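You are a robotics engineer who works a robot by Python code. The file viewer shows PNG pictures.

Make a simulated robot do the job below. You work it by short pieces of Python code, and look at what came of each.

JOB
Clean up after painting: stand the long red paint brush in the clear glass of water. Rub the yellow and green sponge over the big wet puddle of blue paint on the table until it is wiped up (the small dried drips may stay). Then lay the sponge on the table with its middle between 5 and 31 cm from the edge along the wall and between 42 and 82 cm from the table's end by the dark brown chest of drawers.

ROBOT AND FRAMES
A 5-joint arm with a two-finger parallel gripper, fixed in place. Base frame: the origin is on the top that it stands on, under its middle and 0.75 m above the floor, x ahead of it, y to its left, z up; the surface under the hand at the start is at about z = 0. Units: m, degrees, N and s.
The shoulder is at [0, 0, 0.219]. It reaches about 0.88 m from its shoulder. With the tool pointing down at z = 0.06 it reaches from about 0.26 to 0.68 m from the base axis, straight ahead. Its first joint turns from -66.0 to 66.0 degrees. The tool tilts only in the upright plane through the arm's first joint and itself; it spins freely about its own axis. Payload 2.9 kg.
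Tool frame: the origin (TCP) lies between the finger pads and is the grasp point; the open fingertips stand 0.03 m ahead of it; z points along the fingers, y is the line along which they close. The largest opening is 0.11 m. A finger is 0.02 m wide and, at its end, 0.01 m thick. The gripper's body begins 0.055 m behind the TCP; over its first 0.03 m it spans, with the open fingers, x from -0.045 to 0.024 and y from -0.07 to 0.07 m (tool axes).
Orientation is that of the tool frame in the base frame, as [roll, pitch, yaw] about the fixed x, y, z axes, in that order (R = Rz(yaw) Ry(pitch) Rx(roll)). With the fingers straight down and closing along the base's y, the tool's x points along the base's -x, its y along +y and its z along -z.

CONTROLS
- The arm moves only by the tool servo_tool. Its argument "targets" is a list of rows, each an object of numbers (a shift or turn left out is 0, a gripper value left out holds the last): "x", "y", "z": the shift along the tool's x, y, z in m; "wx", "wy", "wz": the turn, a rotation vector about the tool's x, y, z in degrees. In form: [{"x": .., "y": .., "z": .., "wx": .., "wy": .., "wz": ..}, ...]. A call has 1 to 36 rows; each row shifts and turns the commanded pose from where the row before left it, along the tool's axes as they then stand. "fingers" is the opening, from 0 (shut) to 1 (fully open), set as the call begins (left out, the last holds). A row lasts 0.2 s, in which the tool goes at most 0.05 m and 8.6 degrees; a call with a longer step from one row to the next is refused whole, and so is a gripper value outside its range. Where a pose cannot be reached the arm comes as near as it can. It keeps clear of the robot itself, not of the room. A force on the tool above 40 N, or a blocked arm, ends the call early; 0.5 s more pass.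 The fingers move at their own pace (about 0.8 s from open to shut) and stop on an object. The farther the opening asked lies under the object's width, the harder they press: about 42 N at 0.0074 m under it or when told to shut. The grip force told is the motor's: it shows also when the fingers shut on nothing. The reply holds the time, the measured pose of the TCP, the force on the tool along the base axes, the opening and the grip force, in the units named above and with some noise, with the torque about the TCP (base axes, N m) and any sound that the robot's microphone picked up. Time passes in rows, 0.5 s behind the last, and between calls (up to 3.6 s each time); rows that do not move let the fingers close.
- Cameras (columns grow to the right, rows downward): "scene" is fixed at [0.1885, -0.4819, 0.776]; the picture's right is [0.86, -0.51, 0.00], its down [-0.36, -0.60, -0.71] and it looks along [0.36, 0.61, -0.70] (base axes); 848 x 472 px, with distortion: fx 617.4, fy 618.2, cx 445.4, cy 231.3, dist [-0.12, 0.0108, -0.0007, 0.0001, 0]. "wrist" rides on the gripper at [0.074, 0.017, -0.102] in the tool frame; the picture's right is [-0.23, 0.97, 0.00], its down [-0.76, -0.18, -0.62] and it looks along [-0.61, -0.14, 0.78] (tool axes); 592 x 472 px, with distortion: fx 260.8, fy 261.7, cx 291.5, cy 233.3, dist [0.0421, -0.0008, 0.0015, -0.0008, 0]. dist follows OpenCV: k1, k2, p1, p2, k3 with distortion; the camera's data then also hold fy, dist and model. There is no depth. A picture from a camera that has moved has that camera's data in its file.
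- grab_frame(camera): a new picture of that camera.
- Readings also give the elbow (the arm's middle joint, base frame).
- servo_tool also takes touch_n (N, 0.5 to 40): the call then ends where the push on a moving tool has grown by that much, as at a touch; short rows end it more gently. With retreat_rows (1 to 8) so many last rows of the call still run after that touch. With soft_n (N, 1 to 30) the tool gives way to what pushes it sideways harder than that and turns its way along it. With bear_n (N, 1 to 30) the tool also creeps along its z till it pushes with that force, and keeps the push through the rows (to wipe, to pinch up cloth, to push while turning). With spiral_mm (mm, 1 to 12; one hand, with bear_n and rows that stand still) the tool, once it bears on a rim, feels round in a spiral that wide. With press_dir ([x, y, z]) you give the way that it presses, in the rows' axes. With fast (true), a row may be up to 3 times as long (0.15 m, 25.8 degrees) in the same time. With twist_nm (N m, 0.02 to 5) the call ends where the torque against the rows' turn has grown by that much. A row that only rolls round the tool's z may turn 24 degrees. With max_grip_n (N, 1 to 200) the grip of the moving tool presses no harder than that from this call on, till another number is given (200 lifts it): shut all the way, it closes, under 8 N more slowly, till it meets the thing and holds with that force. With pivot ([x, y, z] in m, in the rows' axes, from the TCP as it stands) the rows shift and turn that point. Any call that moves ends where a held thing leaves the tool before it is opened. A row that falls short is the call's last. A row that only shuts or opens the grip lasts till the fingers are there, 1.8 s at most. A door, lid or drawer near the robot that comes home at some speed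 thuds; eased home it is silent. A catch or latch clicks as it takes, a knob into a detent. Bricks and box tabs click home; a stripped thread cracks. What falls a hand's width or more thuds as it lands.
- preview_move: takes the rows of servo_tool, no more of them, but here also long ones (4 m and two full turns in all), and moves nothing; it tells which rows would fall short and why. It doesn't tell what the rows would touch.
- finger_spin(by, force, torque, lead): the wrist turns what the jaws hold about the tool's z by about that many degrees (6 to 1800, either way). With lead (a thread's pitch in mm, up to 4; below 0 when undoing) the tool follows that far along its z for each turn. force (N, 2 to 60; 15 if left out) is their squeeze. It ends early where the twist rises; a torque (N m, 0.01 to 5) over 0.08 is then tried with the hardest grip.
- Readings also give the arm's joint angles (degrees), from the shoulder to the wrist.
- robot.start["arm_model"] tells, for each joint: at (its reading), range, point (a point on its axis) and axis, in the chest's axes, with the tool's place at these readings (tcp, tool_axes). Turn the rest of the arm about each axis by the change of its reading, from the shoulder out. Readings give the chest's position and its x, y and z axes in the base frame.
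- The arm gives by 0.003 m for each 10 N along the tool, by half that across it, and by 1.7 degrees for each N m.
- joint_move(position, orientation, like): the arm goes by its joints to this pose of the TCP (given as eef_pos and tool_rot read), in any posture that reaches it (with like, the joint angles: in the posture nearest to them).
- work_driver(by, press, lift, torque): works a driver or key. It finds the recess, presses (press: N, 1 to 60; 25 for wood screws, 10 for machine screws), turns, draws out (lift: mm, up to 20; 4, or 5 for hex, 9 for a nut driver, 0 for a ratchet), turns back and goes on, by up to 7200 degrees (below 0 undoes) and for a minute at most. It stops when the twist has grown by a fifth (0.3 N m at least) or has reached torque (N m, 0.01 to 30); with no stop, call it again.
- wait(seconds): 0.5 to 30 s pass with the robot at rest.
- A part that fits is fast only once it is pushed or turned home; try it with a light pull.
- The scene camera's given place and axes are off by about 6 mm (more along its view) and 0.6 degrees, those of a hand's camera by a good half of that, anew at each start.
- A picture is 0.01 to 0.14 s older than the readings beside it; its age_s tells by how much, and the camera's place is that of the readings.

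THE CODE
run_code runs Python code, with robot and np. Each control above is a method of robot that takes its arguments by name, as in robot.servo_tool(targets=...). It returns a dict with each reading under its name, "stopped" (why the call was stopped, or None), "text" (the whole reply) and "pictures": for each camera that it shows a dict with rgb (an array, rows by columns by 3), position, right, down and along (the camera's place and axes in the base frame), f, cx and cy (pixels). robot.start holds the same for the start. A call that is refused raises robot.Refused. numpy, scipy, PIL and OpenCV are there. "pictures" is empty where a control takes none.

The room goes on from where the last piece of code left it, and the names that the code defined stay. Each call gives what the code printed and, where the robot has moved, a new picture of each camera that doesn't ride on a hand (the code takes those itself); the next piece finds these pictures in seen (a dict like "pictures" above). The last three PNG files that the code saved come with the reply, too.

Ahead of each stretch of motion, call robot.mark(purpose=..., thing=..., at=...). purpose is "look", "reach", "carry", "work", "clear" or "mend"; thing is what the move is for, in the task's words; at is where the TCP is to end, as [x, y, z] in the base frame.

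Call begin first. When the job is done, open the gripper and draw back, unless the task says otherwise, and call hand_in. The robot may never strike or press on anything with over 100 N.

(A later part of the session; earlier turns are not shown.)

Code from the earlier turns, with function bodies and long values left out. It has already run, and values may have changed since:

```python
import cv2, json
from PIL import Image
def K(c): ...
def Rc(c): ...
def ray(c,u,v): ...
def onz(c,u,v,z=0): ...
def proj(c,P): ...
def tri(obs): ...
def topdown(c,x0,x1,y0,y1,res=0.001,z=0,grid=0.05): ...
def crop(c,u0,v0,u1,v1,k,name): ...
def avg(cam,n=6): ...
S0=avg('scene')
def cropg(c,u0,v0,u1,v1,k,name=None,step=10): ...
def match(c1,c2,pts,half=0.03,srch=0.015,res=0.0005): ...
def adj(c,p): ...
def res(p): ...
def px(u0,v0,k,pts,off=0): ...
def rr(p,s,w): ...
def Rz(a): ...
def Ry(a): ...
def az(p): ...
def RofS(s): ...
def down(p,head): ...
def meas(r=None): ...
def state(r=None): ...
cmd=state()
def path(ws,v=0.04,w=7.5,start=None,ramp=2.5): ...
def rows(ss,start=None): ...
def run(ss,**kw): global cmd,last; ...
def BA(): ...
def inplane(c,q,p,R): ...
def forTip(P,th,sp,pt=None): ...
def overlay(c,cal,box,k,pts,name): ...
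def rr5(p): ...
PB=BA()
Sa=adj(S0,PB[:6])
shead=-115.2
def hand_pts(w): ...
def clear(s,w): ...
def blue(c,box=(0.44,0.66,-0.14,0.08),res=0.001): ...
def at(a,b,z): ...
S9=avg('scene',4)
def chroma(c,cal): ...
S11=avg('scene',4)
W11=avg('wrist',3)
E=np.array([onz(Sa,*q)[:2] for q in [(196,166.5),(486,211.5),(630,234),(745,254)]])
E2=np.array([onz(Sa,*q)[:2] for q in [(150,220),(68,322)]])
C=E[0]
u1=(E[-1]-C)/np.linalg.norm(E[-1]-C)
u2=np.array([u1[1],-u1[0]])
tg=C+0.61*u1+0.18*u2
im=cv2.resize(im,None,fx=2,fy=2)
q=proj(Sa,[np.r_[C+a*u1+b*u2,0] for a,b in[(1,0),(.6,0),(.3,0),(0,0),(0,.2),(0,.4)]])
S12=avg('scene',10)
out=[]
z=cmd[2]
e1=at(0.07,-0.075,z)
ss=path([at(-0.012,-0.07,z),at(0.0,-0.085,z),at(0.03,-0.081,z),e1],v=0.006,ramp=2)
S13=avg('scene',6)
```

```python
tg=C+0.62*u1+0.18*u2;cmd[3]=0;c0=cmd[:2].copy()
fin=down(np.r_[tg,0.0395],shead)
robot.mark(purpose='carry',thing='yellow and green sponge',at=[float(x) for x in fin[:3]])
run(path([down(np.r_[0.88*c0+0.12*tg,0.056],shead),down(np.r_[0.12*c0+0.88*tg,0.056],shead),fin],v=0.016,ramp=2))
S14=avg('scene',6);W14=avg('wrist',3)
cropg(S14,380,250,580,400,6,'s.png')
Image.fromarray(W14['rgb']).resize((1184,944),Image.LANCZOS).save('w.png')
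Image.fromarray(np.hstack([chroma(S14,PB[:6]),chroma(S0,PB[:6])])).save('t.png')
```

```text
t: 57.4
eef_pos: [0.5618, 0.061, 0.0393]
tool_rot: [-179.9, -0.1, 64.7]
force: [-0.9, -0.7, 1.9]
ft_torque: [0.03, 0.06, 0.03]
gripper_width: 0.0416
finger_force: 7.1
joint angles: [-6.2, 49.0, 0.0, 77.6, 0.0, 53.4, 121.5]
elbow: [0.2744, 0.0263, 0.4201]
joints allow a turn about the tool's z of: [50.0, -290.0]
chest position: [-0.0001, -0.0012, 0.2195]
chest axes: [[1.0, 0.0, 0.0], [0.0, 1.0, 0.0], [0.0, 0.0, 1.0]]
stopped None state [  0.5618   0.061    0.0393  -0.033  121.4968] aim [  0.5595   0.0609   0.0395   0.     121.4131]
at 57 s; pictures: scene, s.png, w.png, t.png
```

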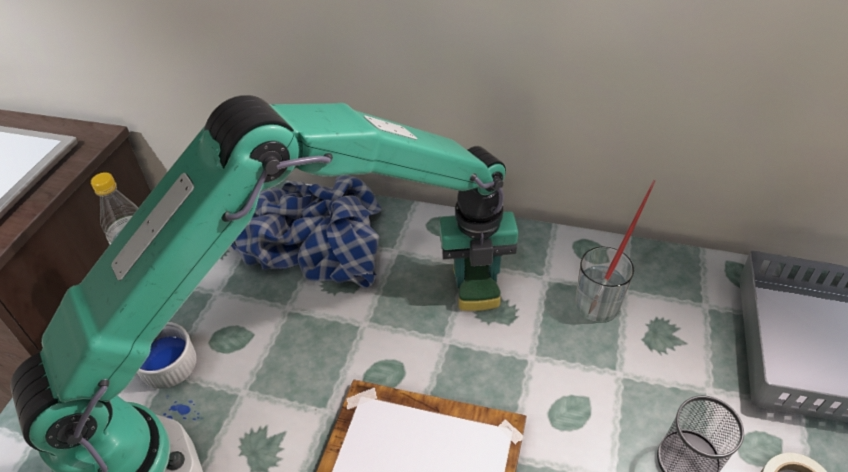

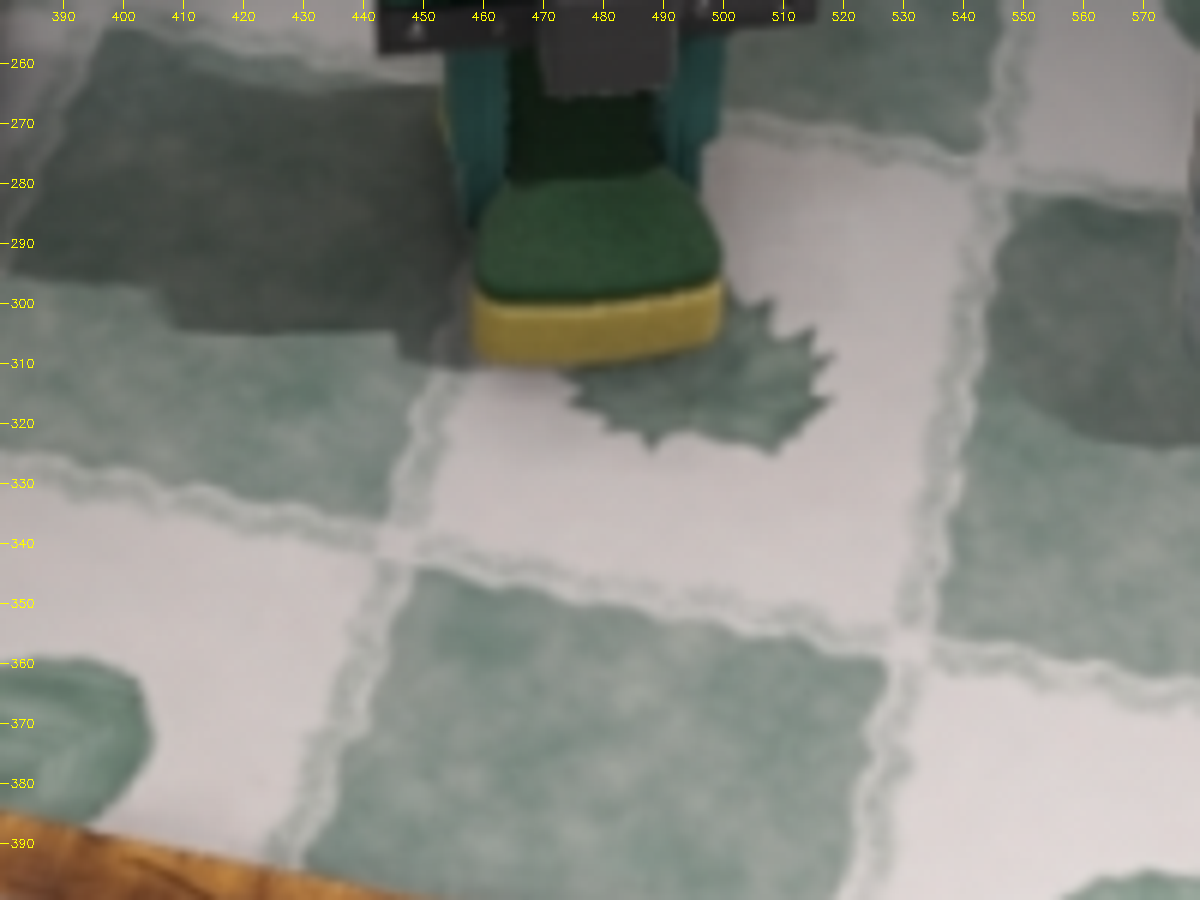

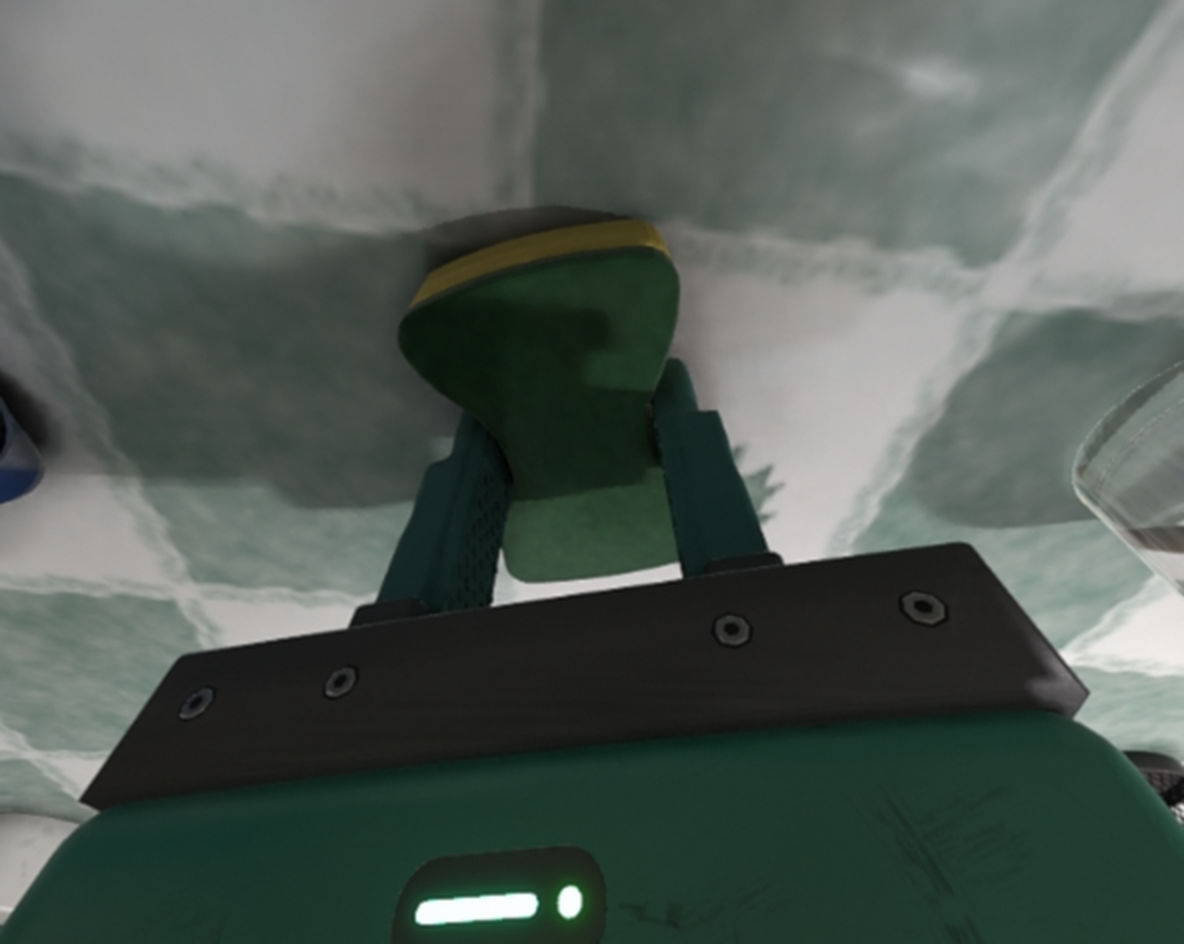

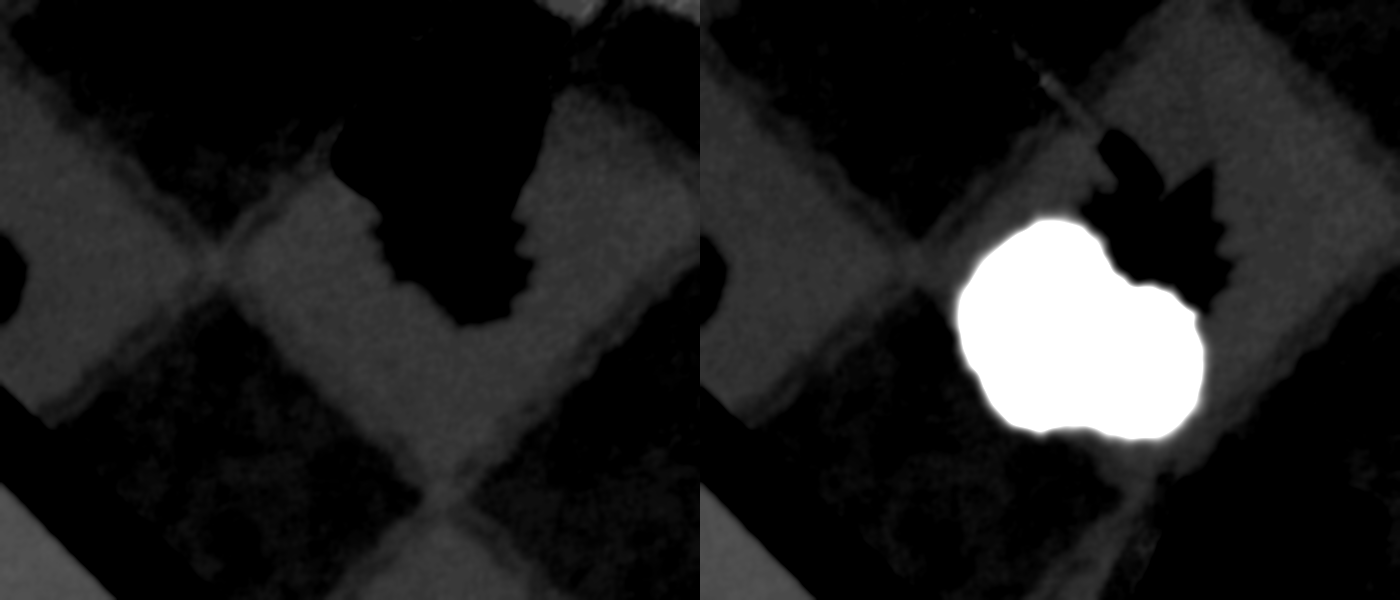

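```python
up=down(np.r_[0.49,0.045,0.22],shead)
robot.mark(purpose='clear',thing='yellow and green sponge',at=[float(x) for x in up[:3]])
run([cmd],fingers=0.9)
run(path([down(np.r_[tg,0.09],shead),up],v=0.035))
S15=avg('scene',6);W15=avg('wrist',3)
cropg(S15,380,170,680,400,4,'s.png',step=20)
Image.fromarray(W15['rgb']).resize((1184,944),Image.LANCZOS).save('w.png')
box=(0.46,0.66,-0.04,0.16);im=topdown(adj(S15,PB[:6]),*box,0.001,z=0.03,grid=0).astype(float)
m=(im[...,1]>1.3*im[...,0])&(im[...,1]>1.25*im[...,2]);j,i=np.nonzero(m);mid=np.array([box[0]+i.mean()*.001,box[3]-j.mean()*.001])
print(len(i),mid,'from end',(mid-C)@u1,'from wall edge',(mid-C)@u2)
```

```text
t: 58.1
eef_pos: [0.5621, 0.0605, 0.0366]
tool_rot: [-179.9, -0.1, 64.7]
force: [0.1, 0.2, -0.8]
mean force: [-0.28, -0.24, 0.93]
ft_torque: [0.03, 0.0, -0.01]
gripper_width: 0.0994
finger_force: 0.0
joint angles: [-6.2, 49.2, 0.0, 77.6, 0.0, 53.3, 121.5]
elbow: [0.2753, 0.0308, 0.4201]
joints allow a turn about the tool's z of: [50.0, -290.0]
chest position: [-0.0001, -0.0012, 0.2195]
chest axes: [[1.0, 0.0, 0.0], [0.0, 1.0, 0.0], [0.0, 0.0, 1.0]]
stopped None state [  0.5621   0.0605   0.0366  -0.0332 121.4432] aim [  0.5595   0.0609   0.0395   0.     121.4131]
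t: 60.2
eef_pos: [0.4906, 0.047, 0.219]
tool_rot: [-180.0, 0.0, 64.7]
force: [-0.1, 0.0, 0.4]
ft_torque: [-0.05, 0.0, -0.01]
gripper_width: 0.0994
finger_force: 0.1
joint angles: [-5.4, 24.2, 0.0, 87.1, 0.0, 68.7, 120.7]
elbow: [0.1651, 0.0144, 0.5164]
joints allow a turn about the tool's z of: [50.0, -290.0]
chest position: [-0.0001, -0.0012, 0.2195]
chest axes: [[1.0, 0.0, 0.0], [0.0, 1.0, 0.0], [0.0, 0.0, 1.0]]
stopped None state [  0.4906   0.047    0.219   -0.     120.7723] aim [  0.49     0.045    0.22     0.     120.4471]
5732 [0.5614 0.0582] from end 0.6232566522873878 from wall edge 0.18062010977074808
at 60 s; pictures: scene, s.png, w.png
```

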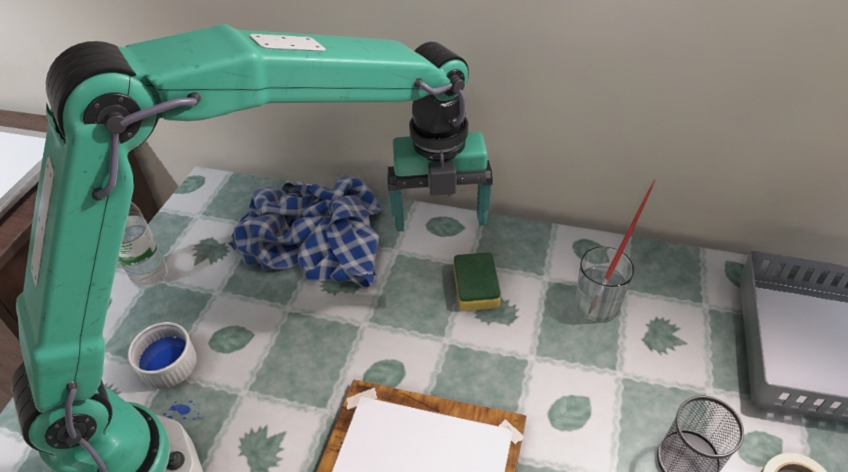

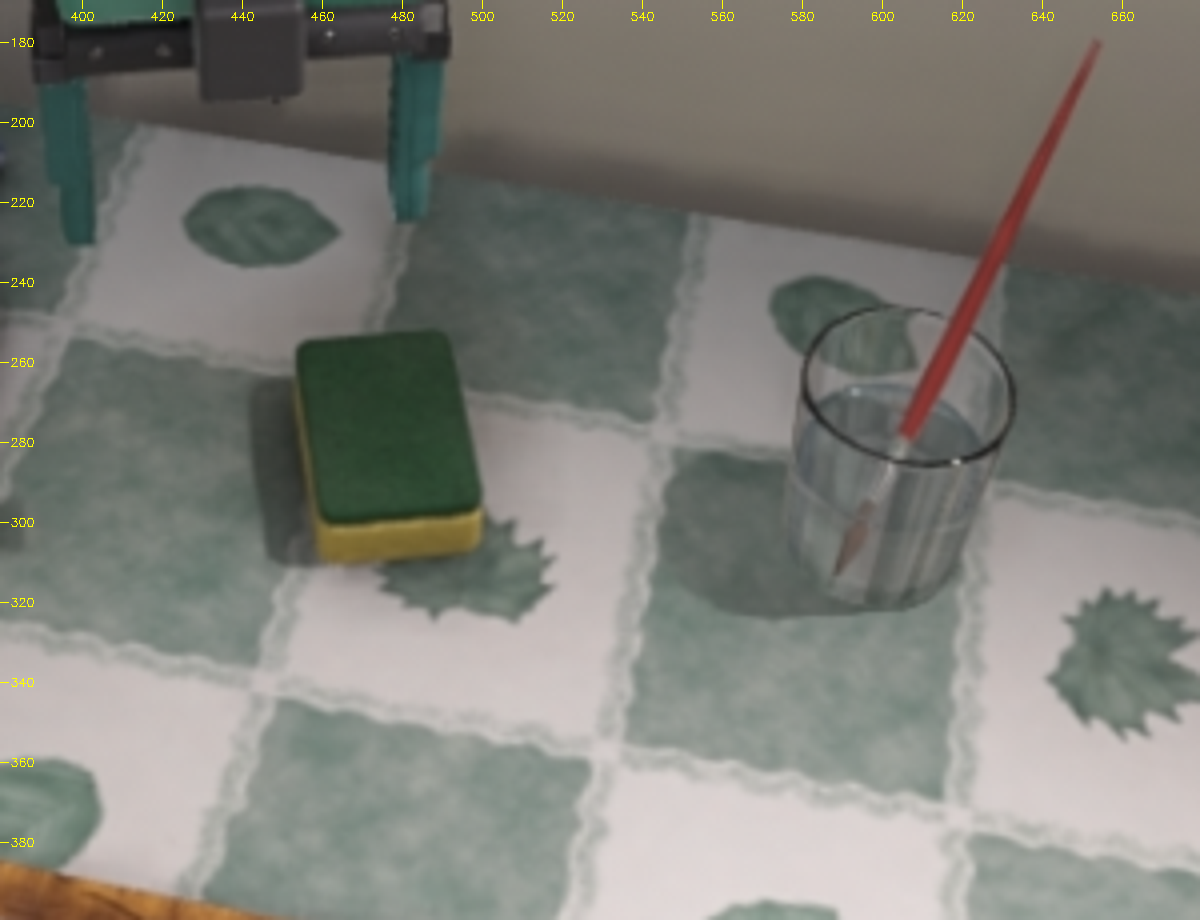

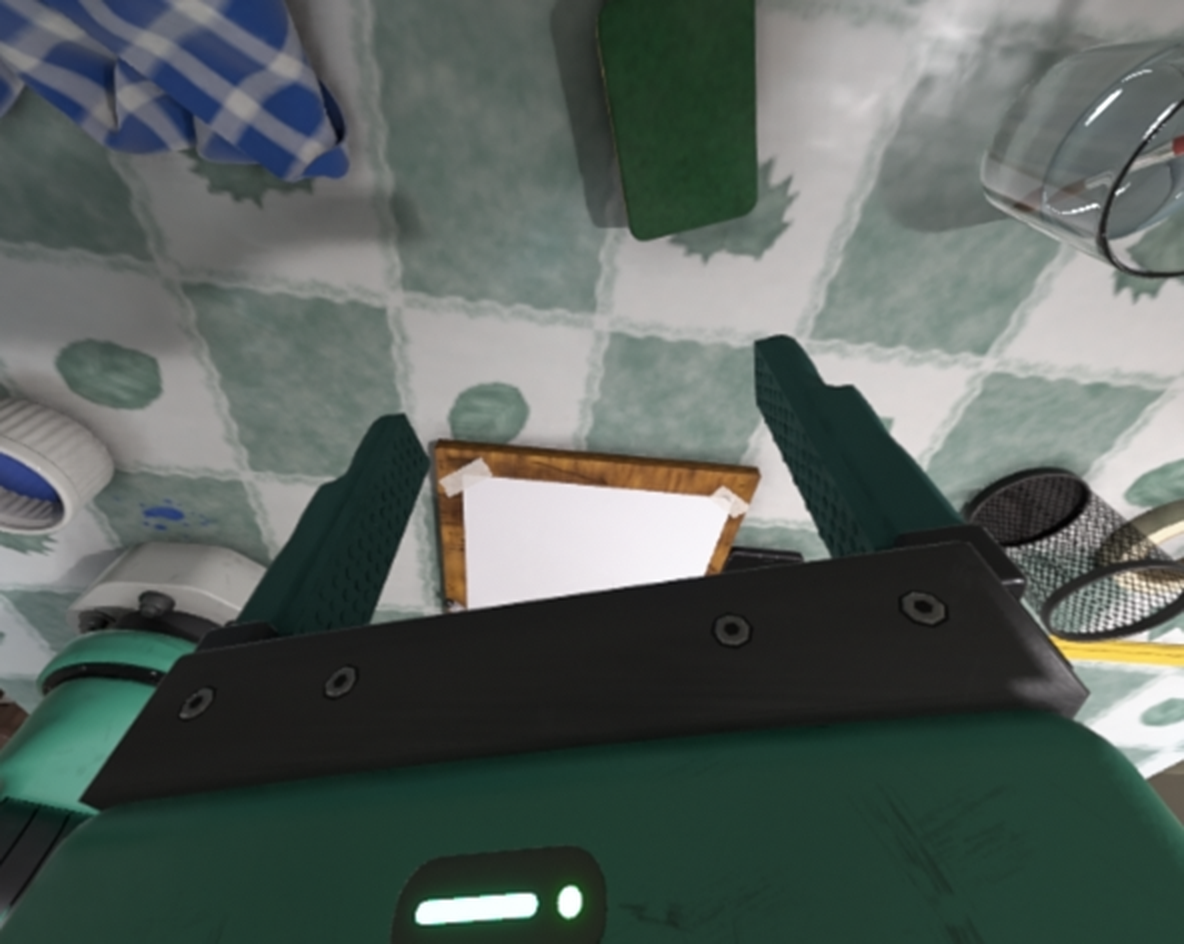

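Request:
hand_in()

```text
Handed in.
```

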